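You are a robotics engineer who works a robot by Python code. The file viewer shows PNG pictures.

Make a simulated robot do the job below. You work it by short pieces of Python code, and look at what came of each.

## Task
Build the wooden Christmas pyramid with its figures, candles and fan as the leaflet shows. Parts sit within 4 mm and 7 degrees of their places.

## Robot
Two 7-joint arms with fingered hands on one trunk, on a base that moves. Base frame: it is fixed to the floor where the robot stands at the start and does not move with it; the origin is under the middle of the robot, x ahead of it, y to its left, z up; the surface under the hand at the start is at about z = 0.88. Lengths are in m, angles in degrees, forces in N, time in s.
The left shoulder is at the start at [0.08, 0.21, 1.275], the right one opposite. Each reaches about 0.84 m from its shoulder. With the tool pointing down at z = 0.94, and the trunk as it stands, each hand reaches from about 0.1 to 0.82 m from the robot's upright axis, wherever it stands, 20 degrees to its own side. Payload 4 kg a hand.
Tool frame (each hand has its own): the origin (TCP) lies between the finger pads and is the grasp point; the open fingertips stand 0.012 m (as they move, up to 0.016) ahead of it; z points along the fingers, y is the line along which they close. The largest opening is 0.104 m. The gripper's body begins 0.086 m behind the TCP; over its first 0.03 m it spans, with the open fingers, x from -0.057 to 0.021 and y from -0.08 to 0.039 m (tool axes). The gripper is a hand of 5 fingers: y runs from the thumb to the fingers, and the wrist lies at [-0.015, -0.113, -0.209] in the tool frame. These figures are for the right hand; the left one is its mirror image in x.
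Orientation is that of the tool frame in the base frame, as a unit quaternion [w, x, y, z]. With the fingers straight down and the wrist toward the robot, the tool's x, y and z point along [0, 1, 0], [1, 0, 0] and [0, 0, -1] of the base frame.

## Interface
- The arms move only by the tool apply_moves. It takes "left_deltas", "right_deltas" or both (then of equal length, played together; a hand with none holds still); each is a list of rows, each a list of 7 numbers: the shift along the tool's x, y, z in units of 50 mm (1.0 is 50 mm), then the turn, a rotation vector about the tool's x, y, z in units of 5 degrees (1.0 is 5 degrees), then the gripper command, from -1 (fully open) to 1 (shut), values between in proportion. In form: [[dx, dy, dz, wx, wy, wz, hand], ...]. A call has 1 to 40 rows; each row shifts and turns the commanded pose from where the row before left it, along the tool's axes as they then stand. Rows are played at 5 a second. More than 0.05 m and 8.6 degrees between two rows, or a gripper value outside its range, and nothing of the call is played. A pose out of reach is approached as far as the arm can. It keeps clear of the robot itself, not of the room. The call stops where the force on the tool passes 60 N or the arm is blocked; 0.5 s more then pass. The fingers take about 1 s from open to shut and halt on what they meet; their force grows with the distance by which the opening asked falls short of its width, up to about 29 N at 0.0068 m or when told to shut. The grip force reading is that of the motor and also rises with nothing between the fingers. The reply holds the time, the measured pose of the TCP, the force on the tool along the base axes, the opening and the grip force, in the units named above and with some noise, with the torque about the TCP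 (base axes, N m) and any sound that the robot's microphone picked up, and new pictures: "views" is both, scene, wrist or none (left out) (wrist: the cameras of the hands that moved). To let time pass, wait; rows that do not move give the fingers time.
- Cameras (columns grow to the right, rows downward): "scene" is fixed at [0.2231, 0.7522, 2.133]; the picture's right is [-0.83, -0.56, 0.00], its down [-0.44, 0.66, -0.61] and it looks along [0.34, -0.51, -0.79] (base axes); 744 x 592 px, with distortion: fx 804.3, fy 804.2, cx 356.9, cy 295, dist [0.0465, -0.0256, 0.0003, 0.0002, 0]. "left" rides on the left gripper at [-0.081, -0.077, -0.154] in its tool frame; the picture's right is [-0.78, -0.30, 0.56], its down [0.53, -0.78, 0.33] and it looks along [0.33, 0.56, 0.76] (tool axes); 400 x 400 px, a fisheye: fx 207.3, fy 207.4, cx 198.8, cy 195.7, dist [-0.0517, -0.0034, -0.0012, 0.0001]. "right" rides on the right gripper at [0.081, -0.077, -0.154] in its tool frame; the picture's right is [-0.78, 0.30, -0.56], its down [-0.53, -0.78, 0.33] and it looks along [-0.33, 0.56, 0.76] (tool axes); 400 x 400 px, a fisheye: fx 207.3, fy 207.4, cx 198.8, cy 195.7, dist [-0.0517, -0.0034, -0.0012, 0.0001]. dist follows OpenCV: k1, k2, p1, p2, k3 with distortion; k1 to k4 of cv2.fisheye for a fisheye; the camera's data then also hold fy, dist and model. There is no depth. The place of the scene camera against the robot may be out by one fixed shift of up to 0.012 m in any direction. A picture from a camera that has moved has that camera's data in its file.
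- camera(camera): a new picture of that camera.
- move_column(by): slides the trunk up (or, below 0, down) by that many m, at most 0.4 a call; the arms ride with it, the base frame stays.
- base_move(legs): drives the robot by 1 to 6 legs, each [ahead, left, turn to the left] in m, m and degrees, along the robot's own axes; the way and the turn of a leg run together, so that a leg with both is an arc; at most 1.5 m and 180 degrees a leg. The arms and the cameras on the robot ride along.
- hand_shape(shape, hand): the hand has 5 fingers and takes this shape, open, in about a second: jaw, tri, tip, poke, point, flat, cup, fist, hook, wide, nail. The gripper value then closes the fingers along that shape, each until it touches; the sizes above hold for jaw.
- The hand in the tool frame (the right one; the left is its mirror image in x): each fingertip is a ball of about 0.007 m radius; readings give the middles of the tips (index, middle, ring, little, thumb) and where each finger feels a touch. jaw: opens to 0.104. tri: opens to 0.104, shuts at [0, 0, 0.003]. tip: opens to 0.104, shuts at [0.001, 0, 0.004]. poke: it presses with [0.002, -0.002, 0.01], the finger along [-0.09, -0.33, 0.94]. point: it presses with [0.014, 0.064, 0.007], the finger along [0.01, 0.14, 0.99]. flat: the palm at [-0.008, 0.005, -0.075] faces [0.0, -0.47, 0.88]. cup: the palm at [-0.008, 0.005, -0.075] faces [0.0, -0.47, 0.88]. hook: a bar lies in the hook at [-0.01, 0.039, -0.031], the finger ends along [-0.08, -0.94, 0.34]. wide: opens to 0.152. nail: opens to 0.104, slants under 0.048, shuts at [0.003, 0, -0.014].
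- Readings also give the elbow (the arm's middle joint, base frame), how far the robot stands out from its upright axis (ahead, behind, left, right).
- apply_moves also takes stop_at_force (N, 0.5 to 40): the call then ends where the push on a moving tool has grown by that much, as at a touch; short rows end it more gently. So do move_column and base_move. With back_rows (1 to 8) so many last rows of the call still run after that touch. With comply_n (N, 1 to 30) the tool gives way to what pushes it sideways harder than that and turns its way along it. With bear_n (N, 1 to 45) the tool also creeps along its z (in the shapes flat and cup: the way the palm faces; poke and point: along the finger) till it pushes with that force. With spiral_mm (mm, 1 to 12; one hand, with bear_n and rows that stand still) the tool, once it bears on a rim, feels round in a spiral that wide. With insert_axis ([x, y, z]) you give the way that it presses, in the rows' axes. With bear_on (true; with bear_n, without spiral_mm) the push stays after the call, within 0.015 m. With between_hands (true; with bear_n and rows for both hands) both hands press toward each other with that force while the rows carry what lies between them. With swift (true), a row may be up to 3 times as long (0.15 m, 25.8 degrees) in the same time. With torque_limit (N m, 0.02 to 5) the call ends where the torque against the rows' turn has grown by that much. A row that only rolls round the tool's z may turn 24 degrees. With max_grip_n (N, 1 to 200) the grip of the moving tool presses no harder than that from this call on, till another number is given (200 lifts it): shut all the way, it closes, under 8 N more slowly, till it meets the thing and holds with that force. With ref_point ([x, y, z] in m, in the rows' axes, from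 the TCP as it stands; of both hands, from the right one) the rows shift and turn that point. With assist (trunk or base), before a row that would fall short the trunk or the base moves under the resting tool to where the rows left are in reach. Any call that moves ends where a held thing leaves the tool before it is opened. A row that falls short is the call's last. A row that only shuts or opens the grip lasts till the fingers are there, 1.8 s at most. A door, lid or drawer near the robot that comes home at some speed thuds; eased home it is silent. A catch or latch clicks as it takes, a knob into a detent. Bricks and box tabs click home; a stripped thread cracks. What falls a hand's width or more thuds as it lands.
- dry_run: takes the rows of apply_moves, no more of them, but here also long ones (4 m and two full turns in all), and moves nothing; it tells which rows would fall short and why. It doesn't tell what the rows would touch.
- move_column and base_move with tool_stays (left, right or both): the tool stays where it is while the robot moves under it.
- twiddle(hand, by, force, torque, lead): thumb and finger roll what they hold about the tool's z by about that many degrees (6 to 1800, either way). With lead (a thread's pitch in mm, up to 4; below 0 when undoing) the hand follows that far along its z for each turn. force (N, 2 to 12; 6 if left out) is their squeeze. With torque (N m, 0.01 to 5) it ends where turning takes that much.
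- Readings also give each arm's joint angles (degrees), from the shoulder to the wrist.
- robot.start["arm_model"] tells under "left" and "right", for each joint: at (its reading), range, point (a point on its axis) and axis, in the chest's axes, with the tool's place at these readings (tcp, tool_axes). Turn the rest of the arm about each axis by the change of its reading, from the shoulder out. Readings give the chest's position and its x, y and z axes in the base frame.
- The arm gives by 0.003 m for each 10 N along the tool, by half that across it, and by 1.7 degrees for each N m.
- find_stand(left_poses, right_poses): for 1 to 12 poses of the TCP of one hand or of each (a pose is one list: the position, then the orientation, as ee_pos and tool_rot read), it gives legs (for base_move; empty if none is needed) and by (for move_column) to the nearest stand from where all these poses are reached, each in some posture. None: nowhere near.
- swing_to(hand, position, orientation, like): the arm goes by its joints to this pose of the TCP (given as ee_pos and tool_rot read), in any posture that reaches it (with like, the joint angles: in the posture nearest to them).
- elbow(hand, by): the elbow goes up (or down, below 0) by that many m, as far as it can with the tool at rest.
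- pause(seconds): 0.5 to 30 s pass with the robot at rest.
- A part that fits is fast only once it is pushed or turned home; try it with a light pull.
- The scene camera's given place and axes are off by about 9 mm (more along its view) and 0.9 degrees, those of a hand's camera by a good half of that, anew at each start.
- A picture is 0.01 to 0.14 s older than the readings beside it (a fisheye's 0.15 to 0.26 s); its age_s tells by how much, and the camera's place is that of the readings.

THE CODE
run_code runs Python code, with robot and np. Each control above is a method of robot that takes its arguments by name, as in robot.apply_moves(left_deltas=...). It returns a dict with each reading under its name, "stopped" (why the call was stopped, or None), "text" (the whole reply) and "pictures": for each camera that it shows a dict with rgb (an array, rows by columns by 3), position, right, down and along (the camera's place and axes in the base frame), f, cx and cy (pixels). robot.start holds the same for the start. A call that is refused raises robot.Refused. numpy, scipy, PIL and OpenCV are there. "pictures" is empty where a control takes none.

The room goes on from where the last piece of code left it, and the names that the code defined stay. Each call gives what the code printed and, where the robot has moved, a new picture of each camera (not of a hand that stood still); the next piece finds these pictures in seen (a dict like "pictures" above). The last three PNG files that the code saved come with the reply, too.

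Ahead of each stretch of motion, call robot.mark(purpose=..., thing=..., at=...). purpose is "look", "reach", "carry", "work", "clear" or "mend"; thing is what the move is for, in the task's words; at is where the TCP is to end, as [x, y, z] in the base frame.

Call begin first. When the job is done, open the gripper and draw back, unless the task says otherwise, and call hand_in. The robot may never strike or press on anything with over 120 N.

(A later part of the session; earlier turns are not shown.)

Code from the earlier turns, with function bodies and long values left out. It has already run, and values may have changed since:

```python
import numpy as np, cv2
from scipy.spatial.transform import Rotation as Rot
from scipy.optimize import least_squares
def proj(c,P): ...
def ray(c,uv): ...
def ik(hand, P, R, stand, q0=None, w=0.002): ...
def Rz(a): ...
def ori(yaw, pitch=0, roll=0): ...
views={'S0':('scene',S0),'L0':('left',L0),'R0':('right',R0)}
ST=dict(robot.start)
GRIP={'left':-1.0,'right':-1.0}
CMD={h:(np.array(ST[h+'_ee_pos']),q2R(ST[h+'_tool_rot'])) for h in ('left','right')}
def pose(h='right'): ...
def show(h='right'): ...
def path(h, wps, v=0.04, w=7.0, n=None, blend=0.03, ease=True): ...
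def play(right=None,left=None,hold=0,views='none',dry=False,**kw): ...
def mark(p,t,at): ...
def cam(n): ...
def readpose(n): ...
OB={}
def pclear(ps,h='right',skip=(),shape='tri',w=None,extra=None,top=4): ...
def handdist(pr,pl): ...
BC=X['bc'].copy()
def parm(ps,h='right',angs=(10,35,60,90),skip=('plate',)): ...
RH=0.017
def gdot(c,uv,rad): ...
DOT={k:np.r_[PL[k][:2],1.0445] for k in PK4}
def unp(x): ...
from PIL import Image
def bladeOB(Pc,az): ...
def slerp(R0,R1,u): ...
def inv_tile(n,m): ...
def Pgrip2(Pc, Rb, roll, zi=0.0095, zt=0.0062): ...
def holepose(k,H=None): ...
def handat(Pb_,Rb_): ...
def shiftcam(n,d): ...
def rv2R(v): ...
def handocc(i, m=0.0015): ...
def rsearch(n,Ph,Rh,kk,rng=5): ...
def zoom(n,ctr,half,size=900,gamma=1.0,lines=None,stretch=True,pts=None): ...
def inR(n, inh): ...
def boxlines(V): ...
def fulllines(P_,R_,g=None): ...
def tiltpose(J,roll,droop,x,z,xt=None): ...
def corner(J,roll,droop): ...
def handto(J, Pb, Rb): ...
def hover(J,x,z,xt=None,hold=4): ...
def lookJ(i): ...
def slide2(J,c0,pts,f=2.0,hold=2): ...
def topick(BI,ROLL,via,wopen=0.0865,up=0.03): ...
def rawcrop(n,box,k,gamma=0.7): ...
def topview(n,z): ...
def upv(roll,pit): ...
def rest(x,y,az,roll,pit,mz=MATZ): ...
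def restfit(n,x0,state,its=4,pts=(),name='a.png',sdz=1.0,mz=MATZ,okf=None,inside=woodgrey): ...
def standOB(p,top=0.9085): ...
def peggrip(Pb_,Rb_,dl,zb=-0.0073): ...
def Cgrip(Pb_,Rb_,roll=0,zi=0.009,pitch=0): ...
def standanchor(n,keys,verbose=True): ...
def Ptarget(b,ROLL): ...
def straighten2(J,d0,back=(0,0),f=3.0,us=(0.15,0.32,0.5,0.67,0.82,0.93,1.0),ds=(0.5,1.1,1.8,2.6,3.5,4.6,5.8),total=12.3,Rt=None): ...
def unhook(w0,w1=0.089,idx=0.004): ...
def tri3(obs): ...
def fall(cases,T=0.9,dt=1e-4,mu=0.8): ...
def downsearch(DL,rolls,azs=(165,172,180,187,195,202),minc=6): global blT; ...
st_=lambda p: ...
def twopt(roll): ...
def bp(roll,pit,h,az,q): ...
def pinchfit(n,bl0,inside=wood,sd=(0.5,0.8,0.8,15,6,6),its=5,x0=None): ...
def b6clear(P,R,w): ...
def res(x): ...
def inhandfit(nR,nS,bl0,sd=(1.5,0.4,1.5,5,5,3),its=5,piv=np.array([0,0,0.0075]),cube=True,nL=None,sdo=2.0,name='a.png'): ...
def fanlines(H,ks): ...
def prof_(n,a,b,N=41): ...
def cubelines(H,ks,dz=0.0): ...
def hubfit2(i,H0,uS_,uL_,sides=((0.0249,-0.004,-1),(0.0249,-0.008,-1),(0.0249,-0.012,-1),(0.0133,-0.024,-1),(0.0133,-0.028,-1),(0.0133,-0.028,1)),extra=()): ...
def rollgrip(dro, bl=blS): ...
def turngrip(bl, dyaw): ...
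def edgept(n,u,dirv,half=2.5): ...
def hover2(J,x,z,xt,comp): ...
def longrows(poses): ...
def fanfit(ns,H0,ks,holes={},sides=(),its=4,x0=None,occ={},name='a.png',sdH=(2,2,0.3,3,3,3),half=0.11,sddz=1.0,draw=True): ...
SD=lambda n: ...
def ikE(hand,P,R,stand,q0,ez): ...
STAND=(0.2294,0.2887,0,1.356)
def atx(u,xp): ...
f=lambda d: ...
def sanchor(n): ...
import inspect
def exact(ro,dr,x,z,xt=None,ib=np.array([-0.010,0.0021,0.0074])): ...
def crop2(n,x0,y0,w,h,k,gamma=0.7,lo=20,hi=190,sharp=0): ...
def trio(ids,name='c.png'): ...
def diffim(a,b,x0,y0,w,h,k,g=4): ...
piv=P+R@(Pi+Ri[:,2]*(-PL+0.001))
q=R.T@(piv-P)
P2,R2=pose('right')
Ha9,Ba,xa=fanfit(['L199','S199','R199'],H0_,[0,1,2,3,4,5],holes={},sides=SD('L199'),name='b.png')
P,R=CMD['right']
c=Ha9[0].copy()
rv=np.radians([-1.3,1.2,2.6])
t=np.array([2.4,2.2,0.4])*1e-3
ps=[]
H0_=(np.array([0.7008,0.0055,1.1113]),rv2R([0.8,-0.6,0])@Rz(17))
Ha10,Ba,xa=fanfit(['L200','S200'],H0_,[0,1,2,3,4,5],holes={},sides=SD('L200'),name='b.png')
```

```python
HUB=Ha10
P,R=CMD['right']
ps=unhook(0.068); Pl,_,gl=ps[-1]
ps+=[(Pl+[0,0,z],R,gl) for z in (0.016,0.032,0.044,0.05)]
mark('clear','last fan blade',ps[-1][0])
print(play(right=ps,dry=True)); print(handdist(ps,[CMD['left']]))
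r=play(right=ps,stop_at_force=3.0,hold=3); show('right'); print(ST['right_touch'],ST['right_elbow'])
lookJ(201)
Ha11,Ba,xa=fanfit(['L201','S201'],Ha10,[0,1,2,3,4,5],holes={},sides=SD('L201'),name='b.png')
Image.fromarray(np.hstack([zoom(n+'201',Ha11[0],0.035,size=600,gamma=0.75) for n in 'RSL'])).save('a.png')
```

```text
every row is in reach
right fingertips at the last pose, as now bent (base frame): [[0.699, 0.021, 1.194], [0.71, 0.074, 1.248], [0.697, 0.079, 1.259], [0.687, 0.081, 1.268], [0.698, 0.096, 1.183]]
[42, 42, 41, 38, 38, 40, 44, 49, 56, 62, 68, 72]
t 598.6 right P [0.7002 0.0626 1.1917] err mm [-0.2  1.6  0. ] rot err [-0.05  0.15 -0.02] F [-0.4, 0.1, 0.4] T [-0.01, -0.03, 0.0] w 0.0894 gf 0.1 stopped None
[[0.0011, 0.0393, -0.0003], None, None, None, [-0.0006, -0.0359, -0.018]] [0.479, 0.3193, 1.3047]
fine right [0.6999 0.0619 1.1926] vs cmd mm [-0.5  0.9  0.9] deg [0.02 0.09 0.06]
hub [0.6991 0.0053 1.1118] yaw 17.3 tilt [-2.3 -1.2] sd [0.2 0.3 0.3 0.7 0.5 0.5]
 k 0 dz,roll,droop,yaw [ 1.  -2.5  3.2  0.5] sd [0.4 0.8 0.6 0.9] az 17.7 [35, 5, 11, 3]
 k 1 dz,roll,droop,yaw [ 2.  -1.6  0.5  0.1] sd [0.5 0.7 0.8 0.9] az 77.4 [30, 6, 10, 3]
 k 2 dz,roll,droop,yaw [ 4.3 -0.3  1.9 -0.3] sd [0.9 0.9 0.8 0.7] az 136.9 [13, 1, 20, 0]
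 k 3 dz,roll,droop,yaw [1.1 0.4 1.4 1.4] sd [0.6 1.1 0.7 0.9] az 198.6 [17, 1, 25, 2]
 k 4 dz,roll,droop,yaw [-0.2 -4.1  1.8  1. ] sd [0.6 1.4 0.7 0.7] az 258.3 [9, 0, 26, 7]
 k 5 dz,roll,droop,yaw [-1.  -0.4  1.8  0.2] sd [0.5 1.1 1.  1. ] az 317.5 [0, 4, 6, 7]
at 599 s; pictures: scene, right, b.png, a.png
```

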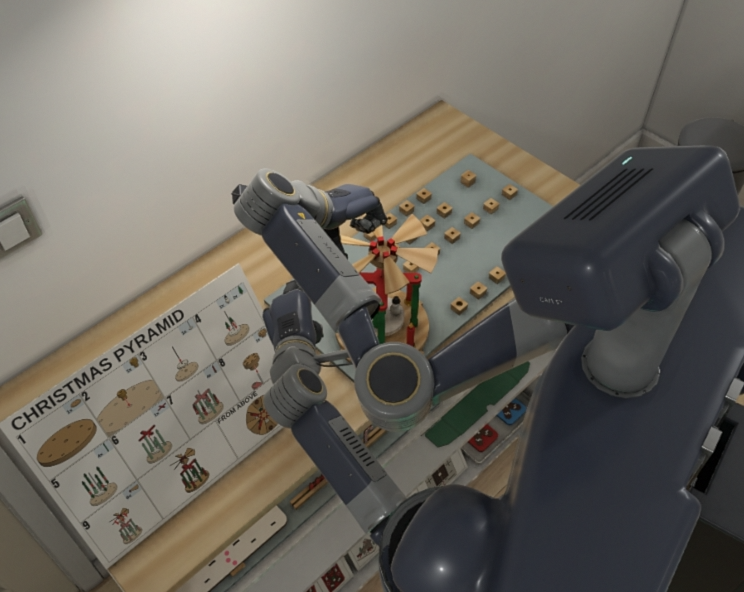

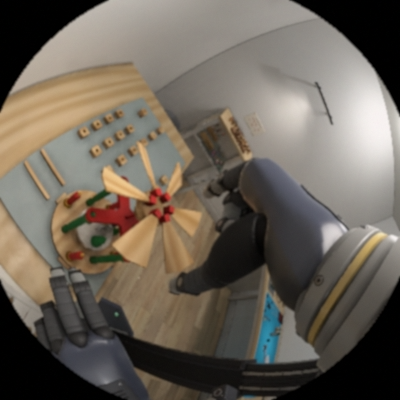

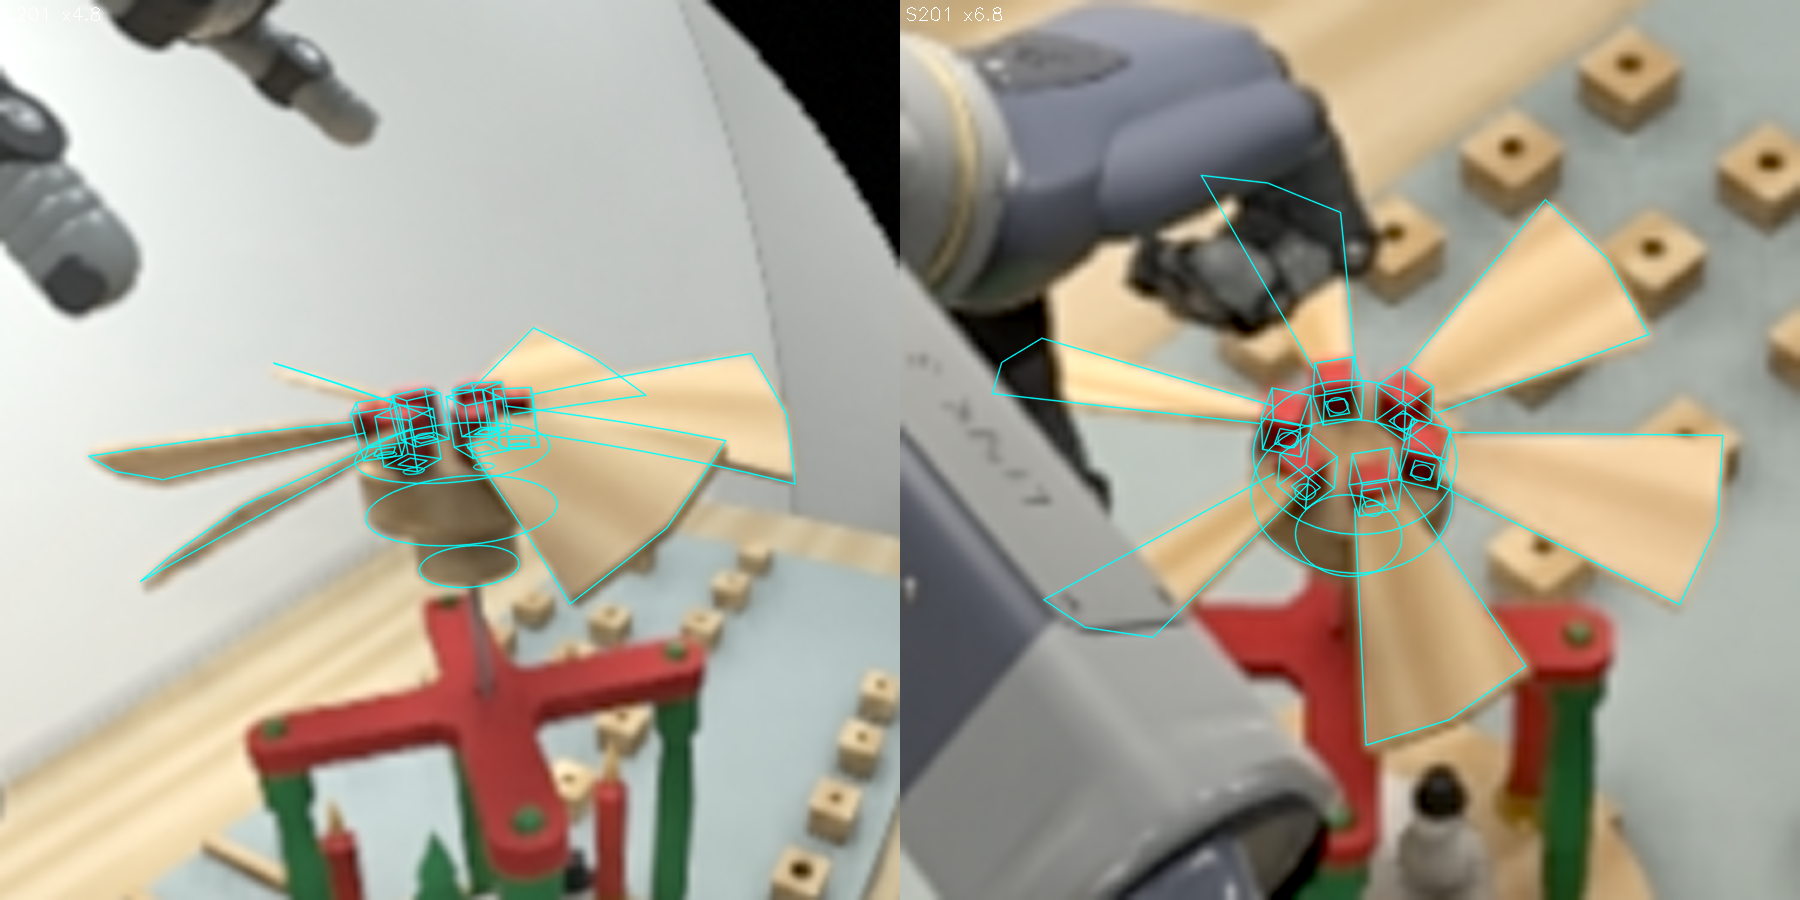

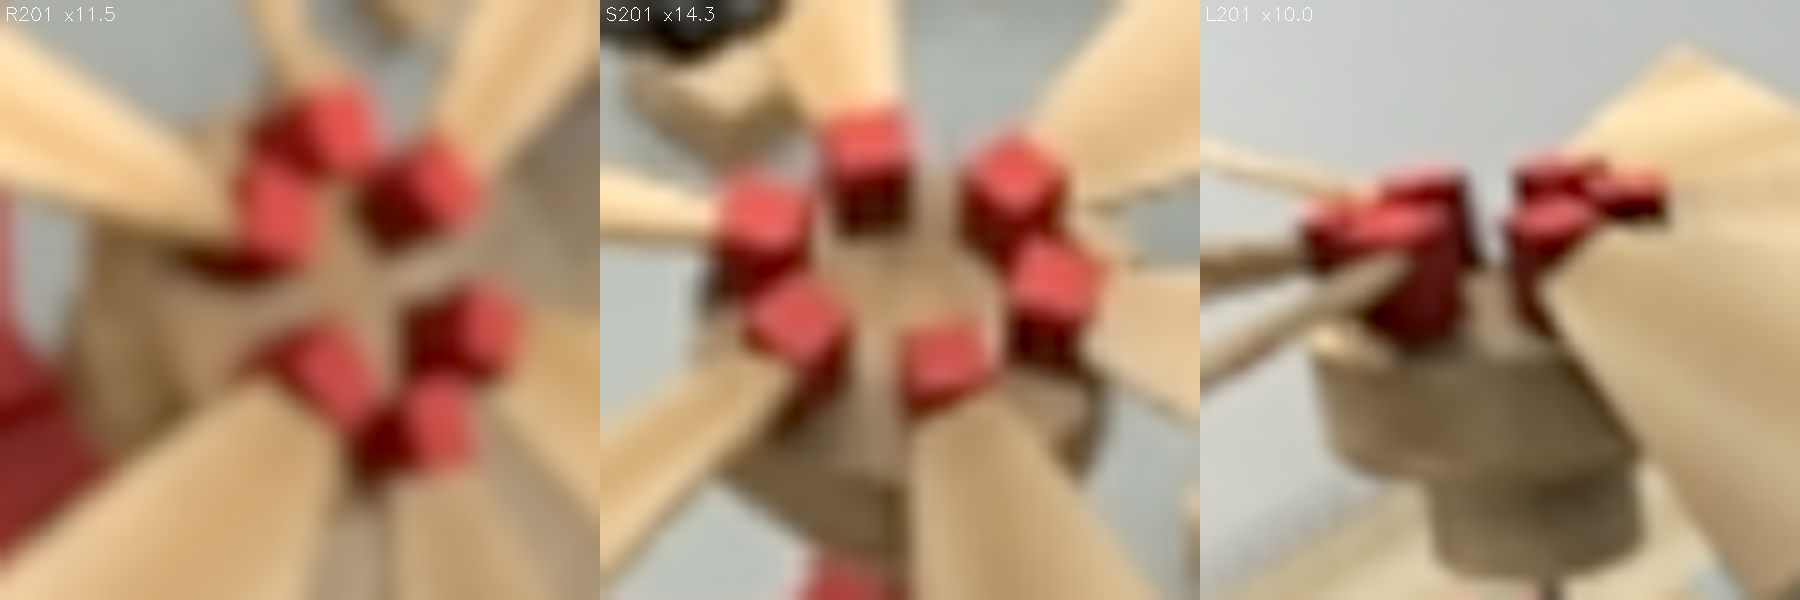

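```python
def topblob(n,u,rad):
    a=cam(n)['f32'].astype(float); s=np.clip(a[...,0]-a[...,1]*1.0,0,None)
    u=np.array(u,float)
    for it in range(8):
        x0,y0=np.round(u).astype(int); yy,xx=np.mgrid[y0-8:y0+9,x0-8:x0+9]; w=s[yy,xx]; m=np.hypot(xx-u[0],yy-u[1])<rad
        th=w[m].max()*0.72; w=np.clip(w-th,0,None)*m; u=np.array([(w*xx).sum(),(w*yy).sum()])/w.sum()
    return u
px={'R201':[(278,212),(332,372),(438,420),(487,327),(440,178),(340,128)],'S201':[(765-600,212),(797-600,320),(945-600,352),(1055-600,280),(1012-600,175),(865-600,140)],'L201':[None,(1395-1200,220),(1552-1200,215),(1625-1200,185),None,None]}
def tile2px(n,p):
    # inverse of the last zoom
    a=np.array([inv_tile(n,np.array(q,float)) for q in ((0,0),(100,100))]).reshape(2,2); return (np.array(p)-a[0])/(a[1]-a[0])*100
U6={}
for n in px:
    zoom(n,Ha11[0],0.035,size=600)
    U6[n]=[None if p is None else topblob(n,tile2px(n,p),3.8) for p in px[n]]
def res6(x,full=False):
    out=[]; Q=x[:18].reshape(6,3)*1e-3+Ha11[0]
    for j,n in enumerate(U6):
        off=x[18+2*j:20+2*j]
        for k,u in enumerate(U6[n]):
            if u is not None: out.append((proj(cam(n),Q[k])[0]+off-u)/0.2)
        out.append(off/(2.0 if n[0]=='R' else 0.3))
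    return np.concatenate(out)
x0=np.r_[np.concatenate([(holepose(k,Ha11)['Hk']+Ha11[1][:,2]*0.012-Ha11[0])*1e3 for k in range(6)]),np.zeros(6)]
s=least_squares(res6,x0); Q=s.x[:18].reshape(6,3); print(Q.round(1),s.x[18:].round(2),'rms',np.sqrt((s.fun**2).mean()).round(2))
A=np.c_[np.ones(6),Q[:,:2]]; co=np.linalg.lstsq(A,Q[:,2],rcond=None)[0]; print('plane',co[0].round(1),np.degrees(-co[1:]).round(1),'resid',(Q[:,2]-A@co).round(2))
c_=Q.mean(0); print('centre',(Ha11[0]+c_*1e-3).round(4),'r',np.hypot(*(Q-c_)[:,:2].T).round(1),'az',(np.degrees(np.arctan2((Q-c_)[:,1],(Q-c_)[:,0]))%360).round(1))
```

```text
[[ 17.    5.7  13.4]
 [  3.9  18.4  15.2]
 [-13.2  12.   13. ]
 [-15.8  -4.1  12.5]
 [ -3.6 -16.8  11.7]
 [ 13.4 -10.5  12.9]] [ 0.37 -0.69  0.16  0.24 -0.2  -0.05] rms 0.93
plane 13.1 [-1.6 -4.3] resid [-0.57  0.69 -0.55  0.21 -0.02  0.23]
centre [0.6994 0.0061 1.1249] r [17.4 18.  17.5 16.8 18.  17.2] az [ 16.2  78.3 140.4 196.8 257.6 319.3]
at 599 s; pictures: none, as the robot has not moved
```

```python
ctr=np.array([0.7016,0.0064,0.99])
im=np.hstack([zoom('R201',ctr,0.15,size=900,gamma=0.75),zoom('L201',ctr,0.15,size=900,gamma=0.75)])
Image.fromarray(im).save('a.png')
print(ST['right_joint angles'],ST['left_joint angles'],ST['right_elbow'],ST['left_elbow'],ST['stands out'])
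print(list(views.keys())[:12]); print(list(OB.keys()))
```

```text
[-51.1, 81.1, 74.1, 72.3, -127.0, -97.8, 56.3] [-54.3, 21.8, 36.1, 88.3, 34.0, -48.1, -28.5] [0.479, 0.3193, 1.3047] [0.3521, 0.414, 1.0728] [0.578, 0.27, 0.3, 0.301]
['S0', 'L0', 'R0', 'S1', 'R1', 'L1', 'S2', 'R2', 'L2', 'R3', 'R4', 'R5']
['spindle', 'plate', 'table', 'blade2', 'blade3', 'blade4', 'blade5', 'treeA', 'snowA', 'treeB', 'leaflet', 'p_fl', 'p_fr', 'p_nl', 'p_nr', 'cross', 'c_right', 'c_far', 'c_near', 'c_left', 'st_c1', 'st_p1', 'hub', 'fan17', 'fan317', 'near', 'st_b1', 'far', 'fan257', 'blade6', 'fan137', 'fan197']
at 599 s; pictures: a.png
```

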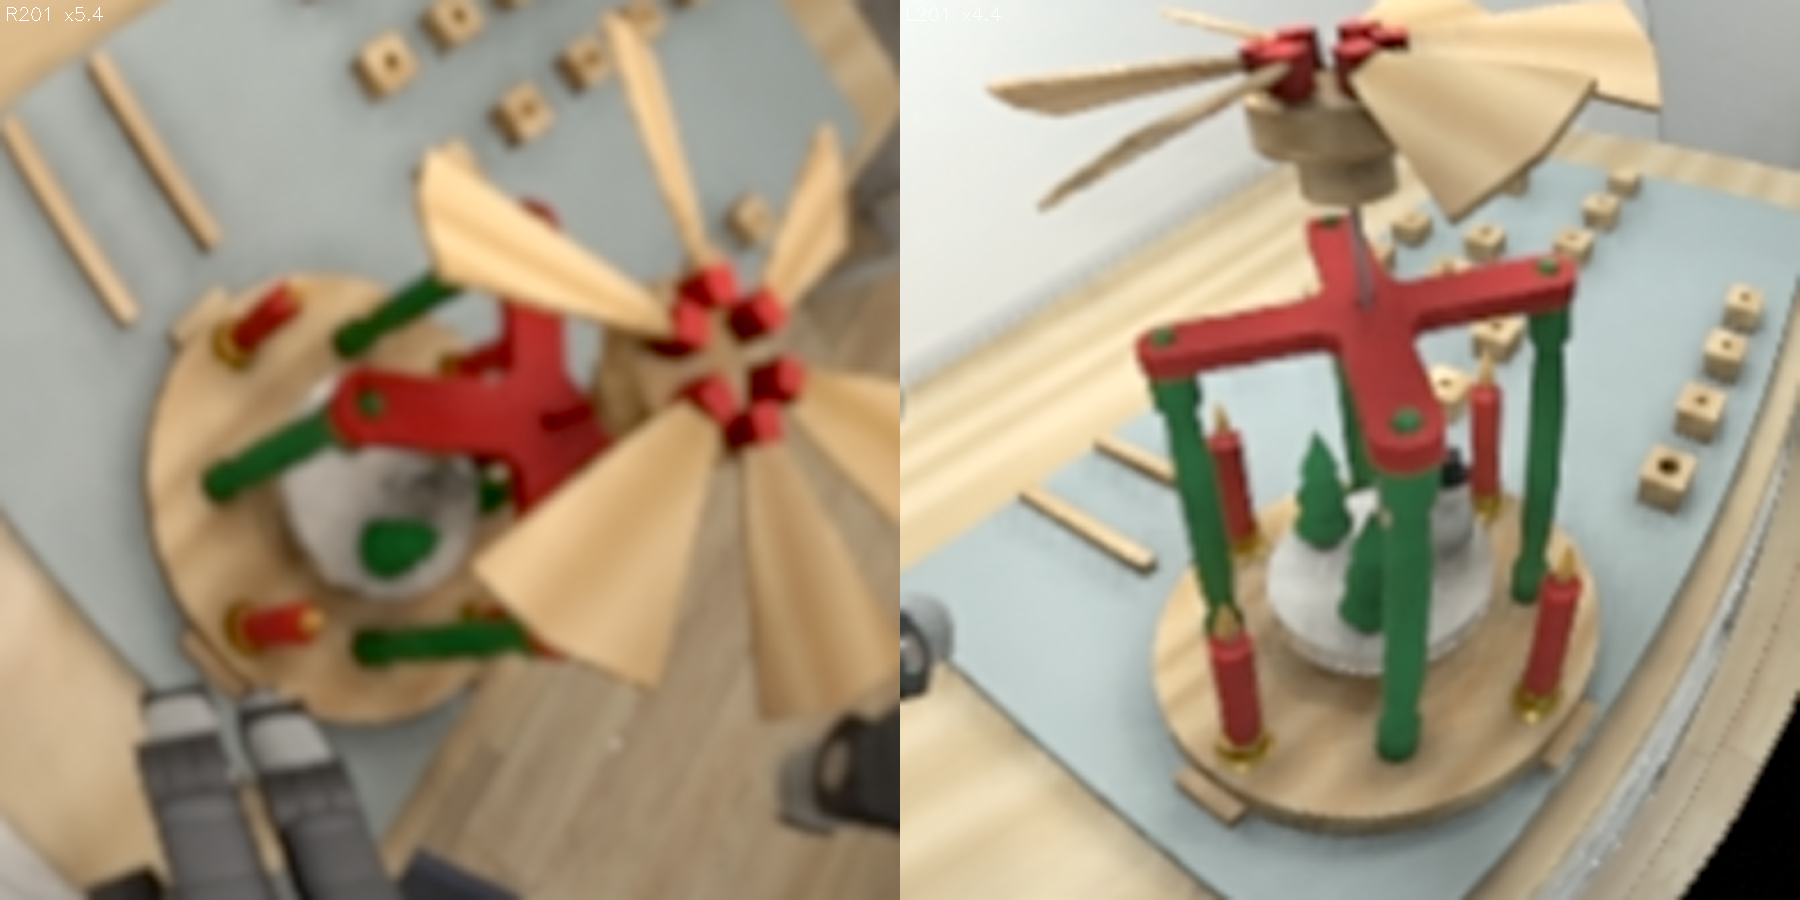

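```python
OB['fan77']=bladeOB(holepose(1,Ha11)['Hk'],77.4)
for k in ('blade2','blade3','blade4','blade5','blade6'): OB.pop(k,None)
PR,RR_=CMD['right']; PLf,RLf=pose('left'); CMD['left']=(PLf,RLf)
Rr=ori(-35,10,0); Pr=np.array([0.56,-0.12,1.22])
pr=path('right',[(np.array([0.66,0.0,1.235]),slerp(RR_,Rr,0.35),-1.0),(Pr,Rr,-1.0)],v=0.03,w=6.0,blend=0.05)
Rl=slerp(RLf,ori(-10,20,0),0.6); Pl=np.array([0.62,0.37,1.08])
n=len(pr)
pl=path('left',[(PLf+[-0.02,0.05,0.005],slerp(RLf,Rl,0.15),0.0),(Pl,Rl,-1.0)],v=0.03,w=6.0,blend=0.04,n=n-1)
pl=[(PLf,RLf,GRIP['left'])]+pl
print(n,len(pl),GRIP)
print(play(right=pr,left=pl,dry=True))
print('hands',handdist(pr,pl))
print('right',pclear(pr,'right',shape='tip',top=4)); print('left',pclear(pl,'left',shape='tri',top=4))
print(parm(pr,'right'),parm(pl,'left'))
q=np.array(ST['right_joint angles']); ql=np.array(ST['left_joint angles'])
for a,b in zip(pr[::2],pl[::2]):
    q,e,_,m=ik('right',a[0],a[1],STAND,q); ql,el,_,ml=ik('left',b[0],b[1],STAND,ql); print(q.round(),round(e*1e3,1),round(m),'|',ql.round(),round(el*1e3,1),round(ml))
```

```text
12 12 {'left': 0.3076923076923077, 'right': -0.7115384615384615}
every row is in reach
left fingertips at the last pose, as now bent (base frame): [[0.638, 0.354, 1.087], [0.645, 0.37, 1.085], [0.605, 0.411, 1.123], [0.606, 0.423, 1.127], [0.598, 0.378, 1.066]]
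right fingertips at the last pose, as now bent (base frame): [[0.602, -0.149, 1.225], [0.545, -0.12, 1.266], [0.532, -0.131, 1.273], [0.523, -0.139, 1.278], [0.518, -0.09, 1.207]]
hands [81, 104, 140, 176, 198, 221, 242, 262, 282, 307, 328, 339]
right [(45.8, 'fan77', 'thumb', 0), (62.5, 'fan137', 'thumb', 1), (67.9, 'fan17', 'index', 0), (68.9, 'fan197', 'index', 0)]
left [(41.1, 'fan77', 'index', 0), (41.5, 'leaflet', 'little', 0), (82.6, 'fan17', 'index', 0), (87.5, 'cross', 'index', 0)]
(72, 'fan197', 10, 5) (180, 'leaflet', 10, 0)
[ -51.   81.   73.   75. -126.  -96.   53.] 0.0 19 | [  0.  23. -36.  87.  37. -37.  -4.] 0.0 60
[ -55.   78.   68.   90. -119.  -87.   36.] 0.0 28 | [  6.  19. -38.  94.  35. -40.  -4.] 0.0 53
[ -57.   77.   65.  107. -108.  -78.   15.] 0.0 37 | [ 15.  10. -40. 105.  30. -47.  -5.] 0.0 42
[-55.  78.  66. 122. -93. -71. -10.] 0.0 25 | [  4.   0. -22. 115.  25. -53.  -9.] 0.0 32
[-46.  84.  69. 133. -73. -72. -43.] 0.0 14 | [-27.  -8.  11. 124.  22. -55.  -7.] 0.0 23
[-28.  93.  74. 137. -60. -84. -73.] 0.0 10 | [-25. -16.  13. 131.  20. -56.  -7.] 0.0 16
at 599 s; pictures: scene
```

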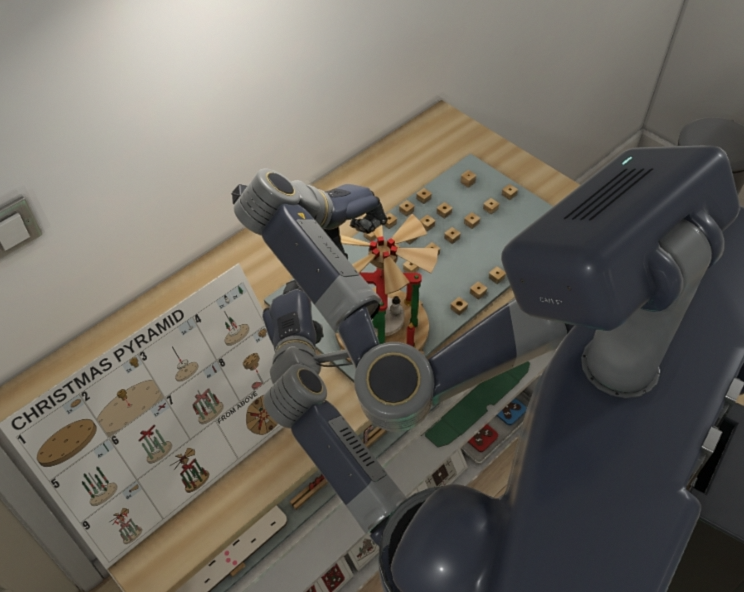

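```python
Rr=ori(-50,12,0); Pr=np.array([0.65,-0.24,1.21])
pr=path('right',[(np.array([0.685,-0.01,1.235]),slerp(RR_,Rr,0.3),-1.0),(Pr,Rr,-1.0)],v=0.032,w=6.0,blend=0.05)
Rl=slerp(RLf,ori(-20,20,0),0.5); Pl=np.array([0.65,0.33,1.06])
n=len(pr)
pl=[(PLf,RLf,GRIP['left'])]+path('left',[(PLf+[-0.02,0.05,0.003],slerp(RLf,Rl,0.15),0.0),(Pl,Rl,-1.0)],v=0.03,w=6.0,blend=0.04,n=n-1)
txt=play(right=pr,left=pl,dry=True); print(txt)
hd=handdist(pr,pl); cr=pclear(pr,'right',shape='tip',top=2); cl_=pclear(pl,'left',shape='tri',top=3); print(hd,cr,cl_,parm(pr,'right'),parm(pl,'left'))
if txt.startswith('every row is in reach') and min(hd)>50 and cr[0][0]>35 and cl_[0][0]>30:
    robot.mark(purpose='clear',thing='Christmas pyramid',at=[float(v) for v in Pr])
    r=play(right=pr,left=pl,hold=2); show('right'); show('left'); print(ST['right_elbow'],ST['left_elbow'],ST['right_joint angles'])
    lookJ(202)
    im=np.hstack([zoom(n_+'202',np.array([0.7016,0.0064,1.01]),0.16,size=600,gamma=0.8) for n_ in 'SRL'])
    Image.fromarray(im).save('a.png')
```

```text
every row is in reach
left fingertips at the last pose, as now bent (base frame): [[0.666, 0.311, 1.068], [0.675, 0.326, 1.065], [0.64, 0.375, 1.102], [0.644, 0.386, 1.105], [0.629, 0.34, 1.046]]
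right fingertips at the last pose, as now bent (base frame): [[0.683, -0.279, 1.217], [0.634, -0.235, 1.256], [0.619, -0.242, 1.264], [0.608, -0.247, 1.268], [0.618, -0.201, 1.196]]
[83, 110, 150, 190, 224, 251, 283, 317, 355, 395, 427, 443] [(45.9, 'fan77', 'thumb', 0), (64.8, 'fan137', 'thumb', 1)] [(41.1, 'fan77', 'index', 0), (41.5, 'leaflet', 'little', 0), (82.6, 'fan17', 'index', 0)] (62, 'fan197', 10, 5) (180, 'leaflet', 10, 0)
t 602.6 right P [ 0.6517 -0.2401  1.2103] err mm [ 1.7 -0.1  0.3] rot err [-0.25  0.12 -0.06] F [0.7, 0.0, 1.7] T [-0.02, 0.0, 0.0] w 0.0979 gf 0.0 stopped None
t 602.6 left P [0.6505 0.3297 1.0592] err mm [ 0.5 -0.3 -0.8] rot err [-0.2  -0.24  0.21] F [0.0, -0.6, -0.4] T [0.01, 0.03, -0.01] w 0.1029 gf 0.0 stopped None
[0.586, 0.1641, 1.4339] [0.2482, 0.5579, 1.0685] [-13.0, 104.7, 92.5, 109.4, -60.4, -52.3, -63.0]
fine right [ 0.651  -0.2405  1.2105] vs cmd mm [ 1.  -0.5  0.5] deg [-0.27  0.08 -0.06]
Traceback (most recent call last):
  File "code443", line 12, in <module>
    im=np.hstack([zoom(n_+'202',np.array([0.7016,0.0064,1.01]),0.16,size=600,gamma=0.8) for n_ in 'SRL'])
                  ~~~~^^^^^^^^^^^^^^^^^^^^^^^^^^^^^^^^^^^^^^^^^^^^^^^^^^^^^^^^^^^^^^^^^
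  File "code281", line 4, in zoom
    a=cv2.resize(a,(size,size),interpolation=cv2.INTER_CUBIC)
cv2.error: OpenCV(4.12.0) /io/opencv/modules/imgproc/src/resize.cpp:4208: error: (-215:Assertion failed) !ssize.empty() in function 'resize'
at 603 s; pictures: scene, right, left
```

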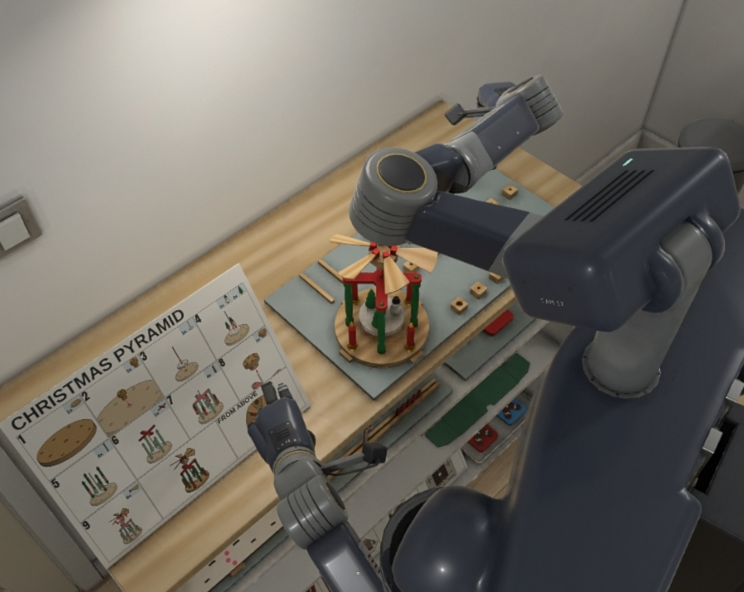

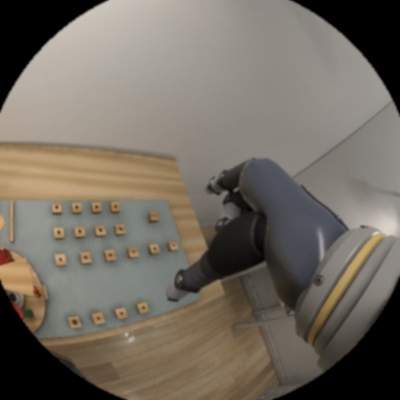

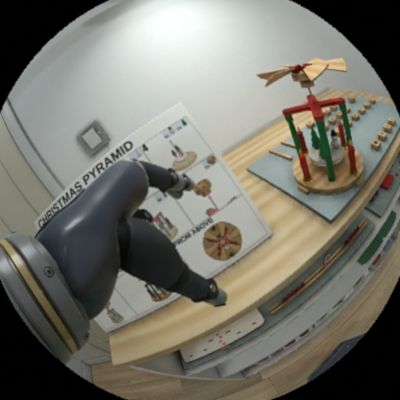

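```python
robot.pause(seconds=2.0) if False else None
im=np.hstack([crop2('S202',320,225,125,150,7,gamma=0.85,lo=0,hi=230,sharp=0.6),crop2('L202',250,50,125,150,7,gamma=0.85,lo=0,hi=230,sharp=0.6)])
Image.fromarray(im).save('a.png')
Image.fromarray(diffim('S201','S202',320,195,150,180,5)).save('b.png')
a=cam('L202')['f32'][205:275,190:260].astype(np.float32); a=cv2.resize(a,(840,840),interpolation=cv2.INTER_LANCZOS4)
b=cam('S202')['f32'][435:555,90:230].astype(np.float32); b=cv2.resize(b,(980,840),interpolation=cv2.INTER_LANCZOS4)
Image.fromarray(np.clip(np.hstack([a,b])*1.3,0,255).astype(np.uint8)).save('c.png')
print(ST['right_gripper_width'],ST['left_gripper_width'])
```

```text
0.0979 0.1029
at 603 s; pictures: a.png, b.png, c.png
```

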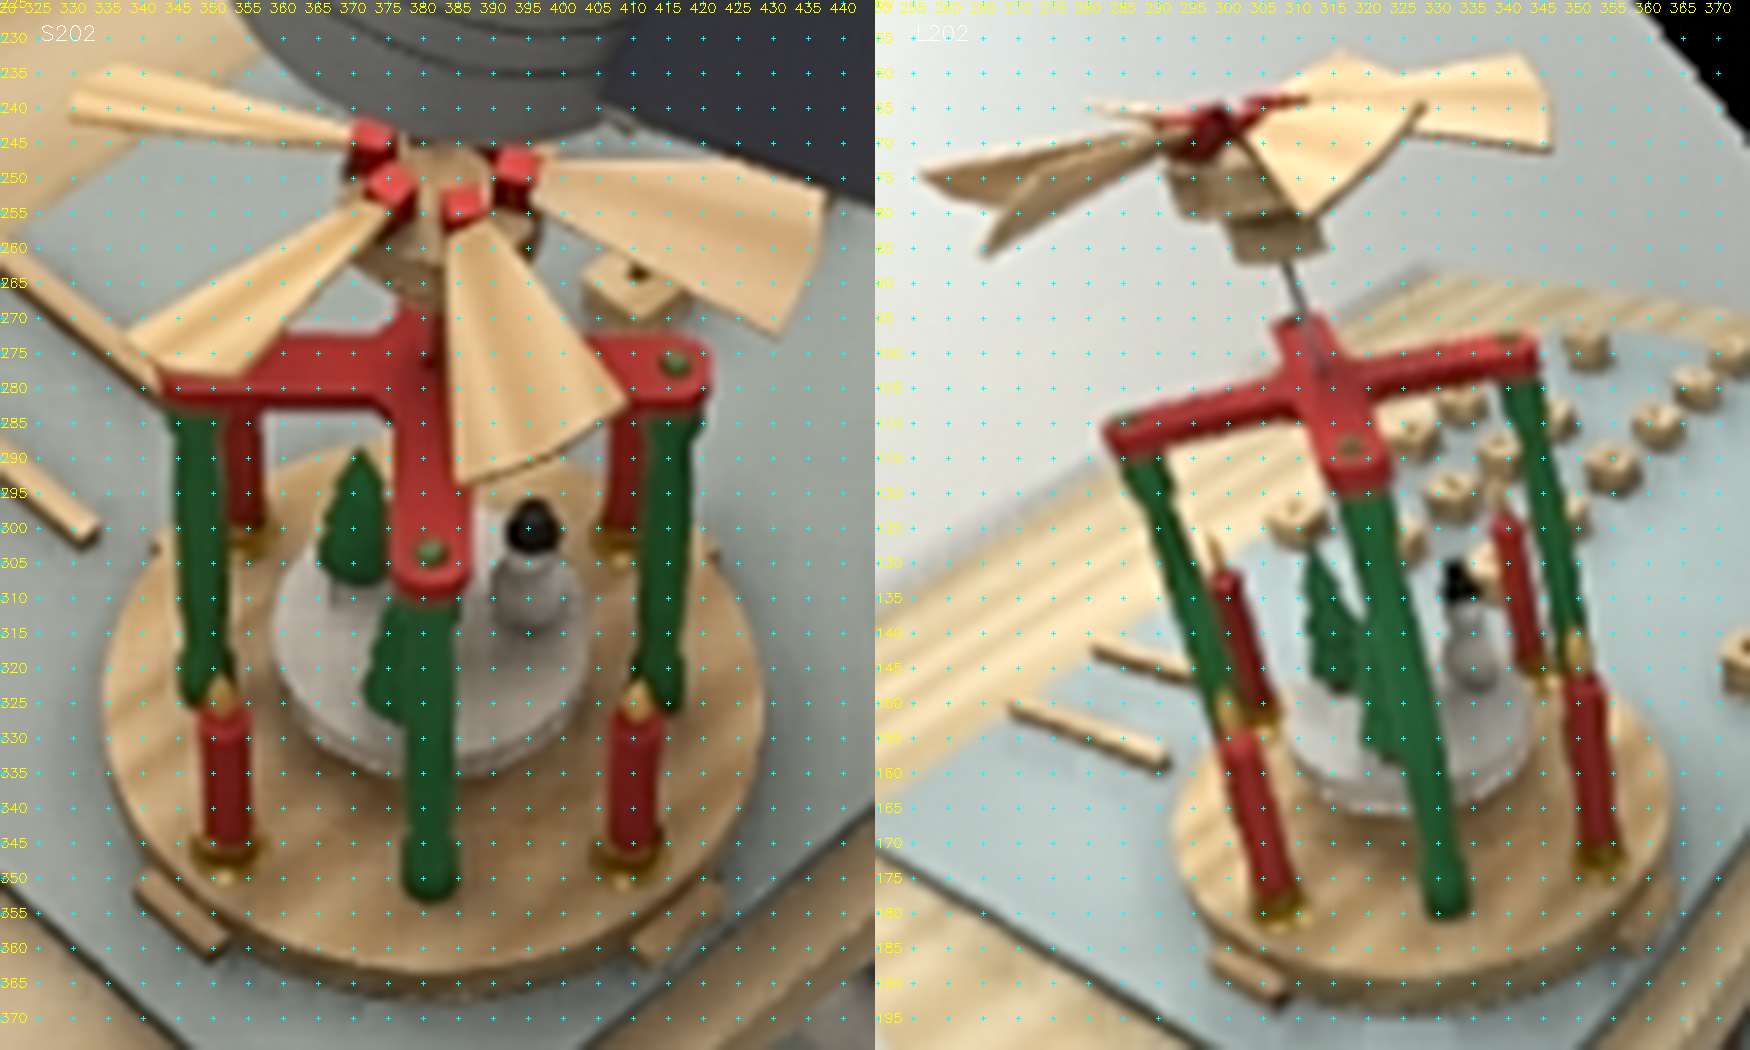

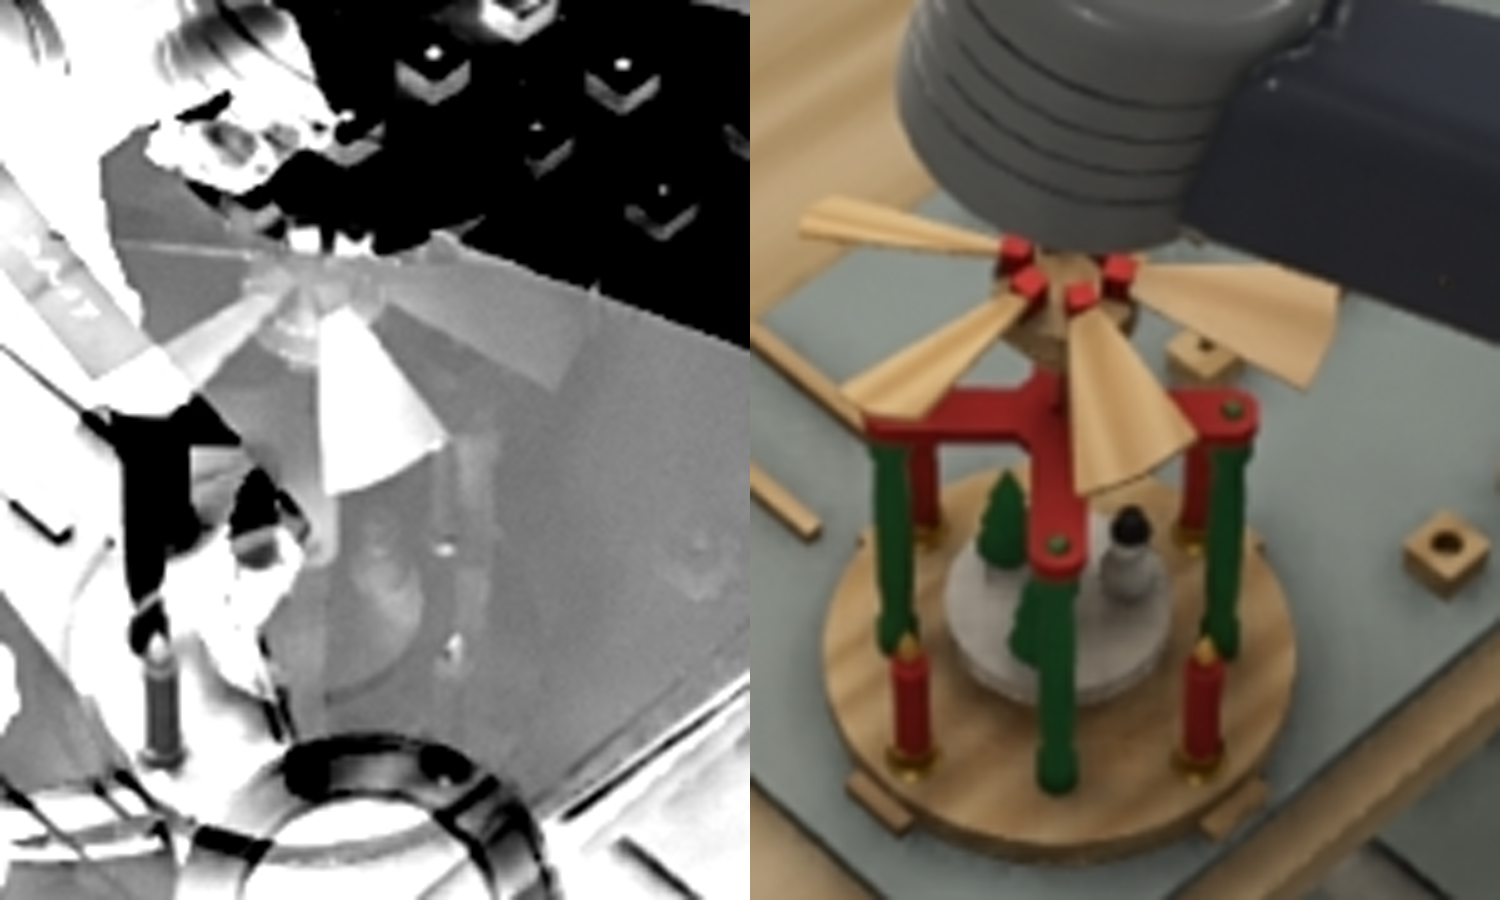

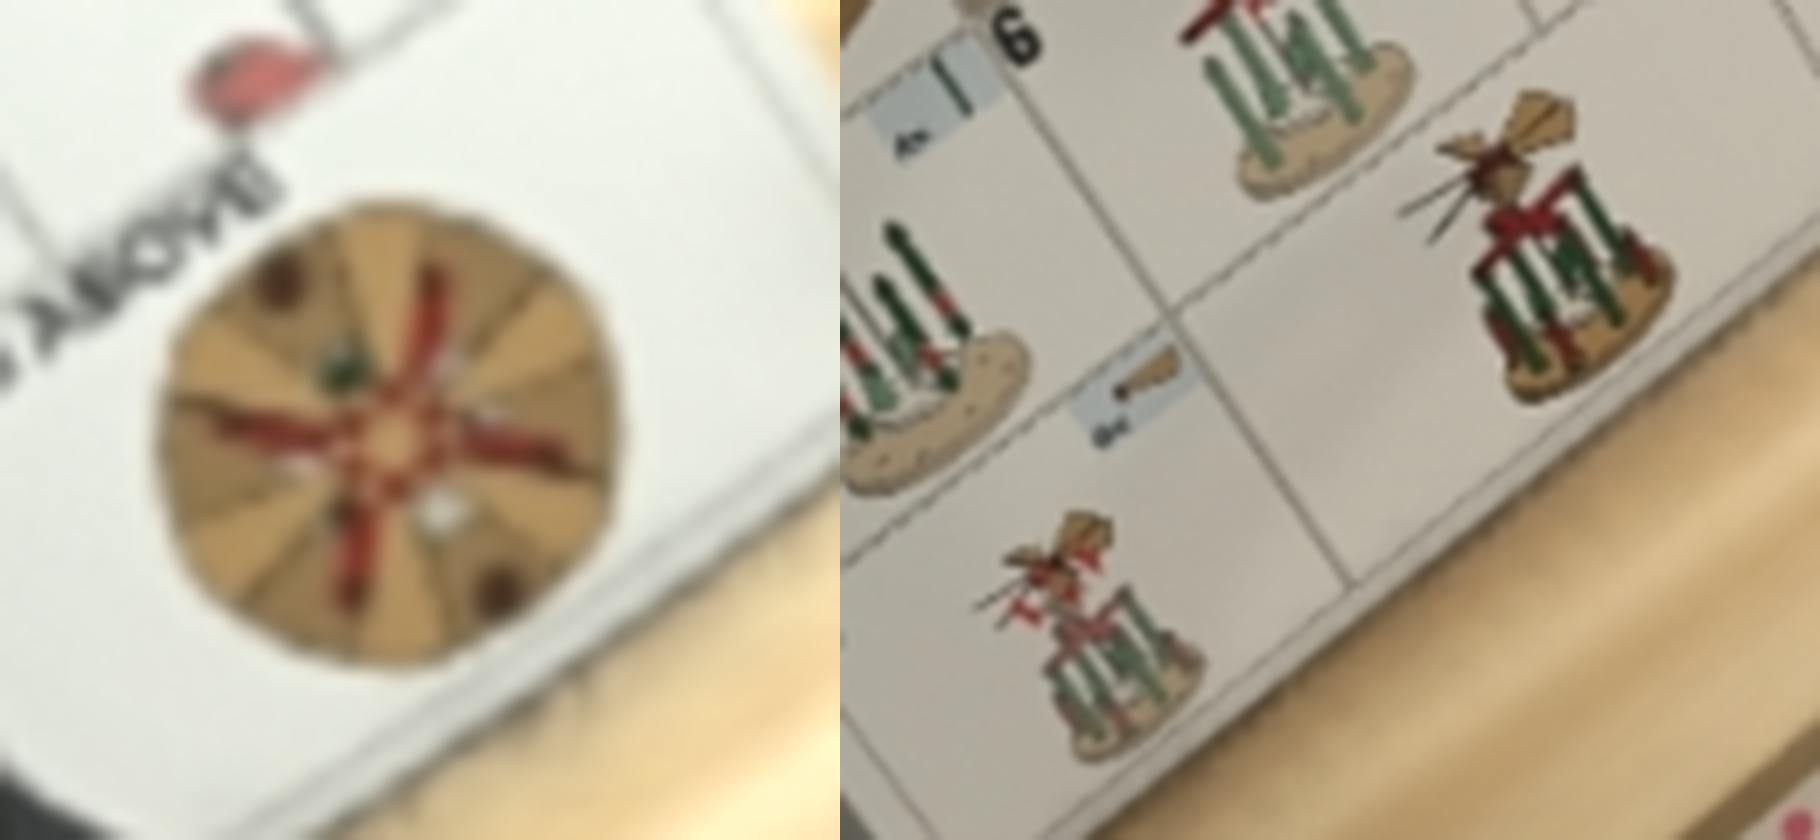

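```python
for n in ('L201','S201','S202'):
    c=cam(n); out=[]
    for k in DOT:
        try:
            u=gdot(c,proj(c,DOT[k])[0],max(2.3,0.0042*c['f']/np.linalg.norm(c['position']-DOT[k]))); d=ray(c,u); p=c['position']+d*(DOT[k][2]-c['position'][2])/d[2]
            out.append((k,((p-DOT[k])[:2]*1e3).round(1).tolist()))
        except Exception as e: out.append((k,'hidden'))
    print(n,out)
Hf,Bf,xf=fanfit(['L201','S201','S202'],Ha11,[0,1,2,3,4,5],holes={},sides=SD('L201'),name='b.png',sddz=0.4)
print('hub off axis mm',((Hf[0]-BC)[:2]*1e3).round(1))
for k,(p,r) in enumerate(Bf):
    Rn=Rz(17.4+60*k); print(k,'angle to ideal',round(np.degrees(Rot.from_matrix(Rn.T@r).magnitude()),1),'root offset mm',((p-(np.r_[BC[:2],Hf[0][2]]+Rn[:,0]*RH))*1e3).round(1))
```

```text
L201 [('p_fl', [2.1, -4.1]), ('p_nl', [0.9, -2.9]), ('p_nr', [1.5, -4.0]), ('p_fr', [2.7, -8.4])]
S201 [('p_fl', [-8.1, -0.2]), ('p_nl', [1.9, 0.9]), ('p_nr', [-0.4, 0.7]), ('p_fr', [4.8, -7.5])]
S202 [('p_fl', [4.5, 5.7]), ('p_nl', [5.3, 5.9]), ('p_nr', [6.3, 6.6]), ('p_fr', [5.1, 9.0])]
hub [0.6991 0.005  1.1121] yaw 17.3 tilt [-1.8 -2.6] sd [0.2 0.2 0.3 0.8 0.6 0.6]
 k 0 dz,roll,droop,yaw [ 0.6 -4.1  3.1  0.5] sd [0.4 0.9 0.6 0.9] az 17.8 [35, 5, 11, 3, 1, 0]
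 k 1 dz,roll,droop,yaw [ 1.1 -2.5  1.7 -0. ] sd [0.5 0.8 0.8 1.1] az 77.3 [30, 6, 8, 3, 1, 0]
 k 2 dz,roll,droop,yaw [ 2.7 -0.8  3.  -0.3] sd [0.9 1.  1.  0.8] az 136.9 [16, 1, 20, 1, 13, 0]
 k 3 dz,roll,droop,yaw [0.4 0.6 0.9 0.8] sd [0.4 1.1 0.8 0.9] az 198.1 [18, 2, 25, 2, 9, 0]
 k 4 dz,roll,droop,yaw [-0.4 -3.4  0.4  0.8] sd [0.5 1.4 0.8 0.7] az 258.2 [9, 2, 26, 7, 1, 2]
 k 5 dz,roll,droop,yaw [-0.9 -1.8  1.9  0.2] sd [0.5 1.6 0.9 1. ] az 317.7 [0, 5, 7, 7, 0, 0]
hub off axis mm [-2.4 -1.4]
0 angle to ideal 2.2 root offset mm [-2.3 -1.   1.4]
1 angle to ideal 3.9 root offset mm [-2.7 -1.3  2. ]
2 angle to ideal 4.7 root offset mm [-2.8 -1.4  2.8]
3 angle to ideal 3.7 root offset mm [-2.5 -1.3 -0.3]
4 angle to ideal 4.1 root offset mm [-2.1 -1.4 -1.2]
5 angle to ideal 2.7 root offset mm [-2.2 -1.3 -1.1]
at 603 s; pictures: b.png
```

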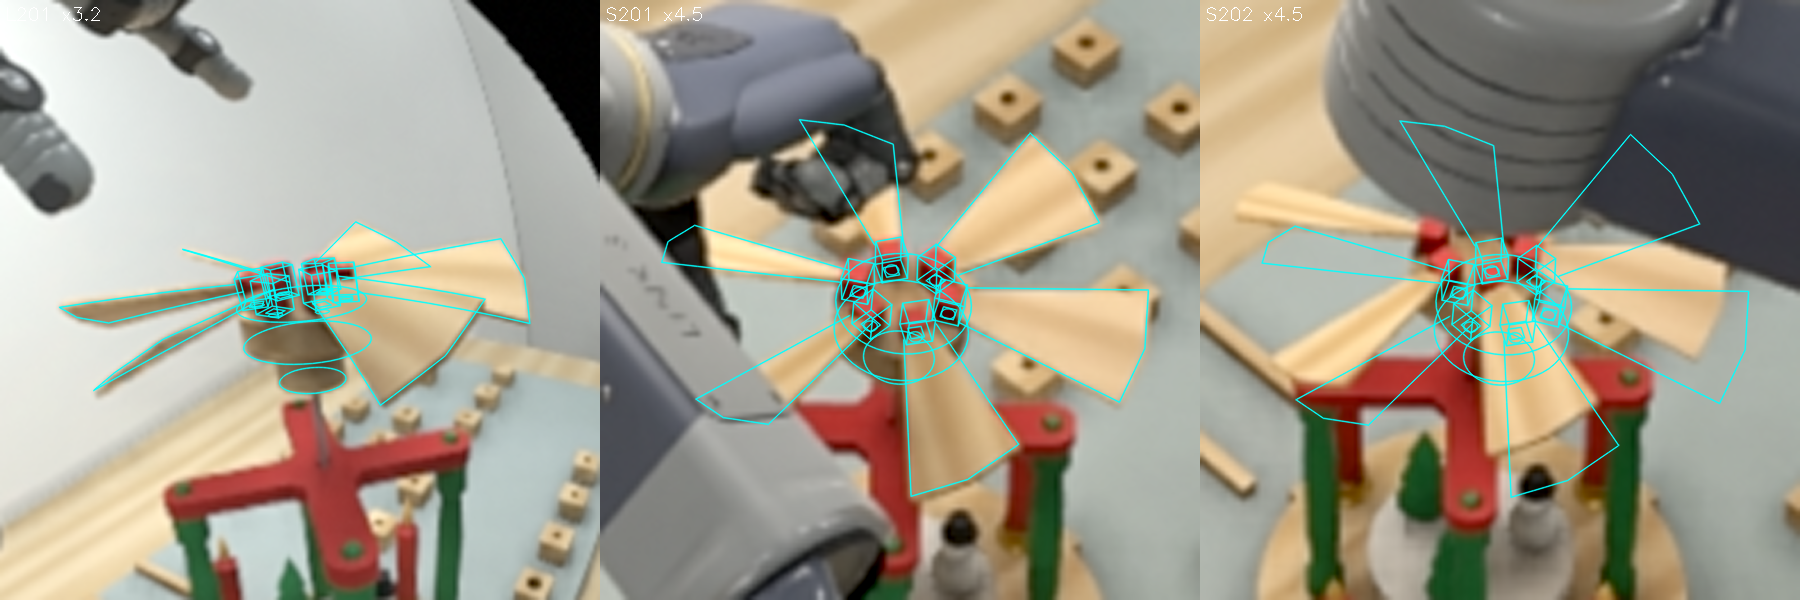

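Request:
hand_in()

```text
Handed in.
```

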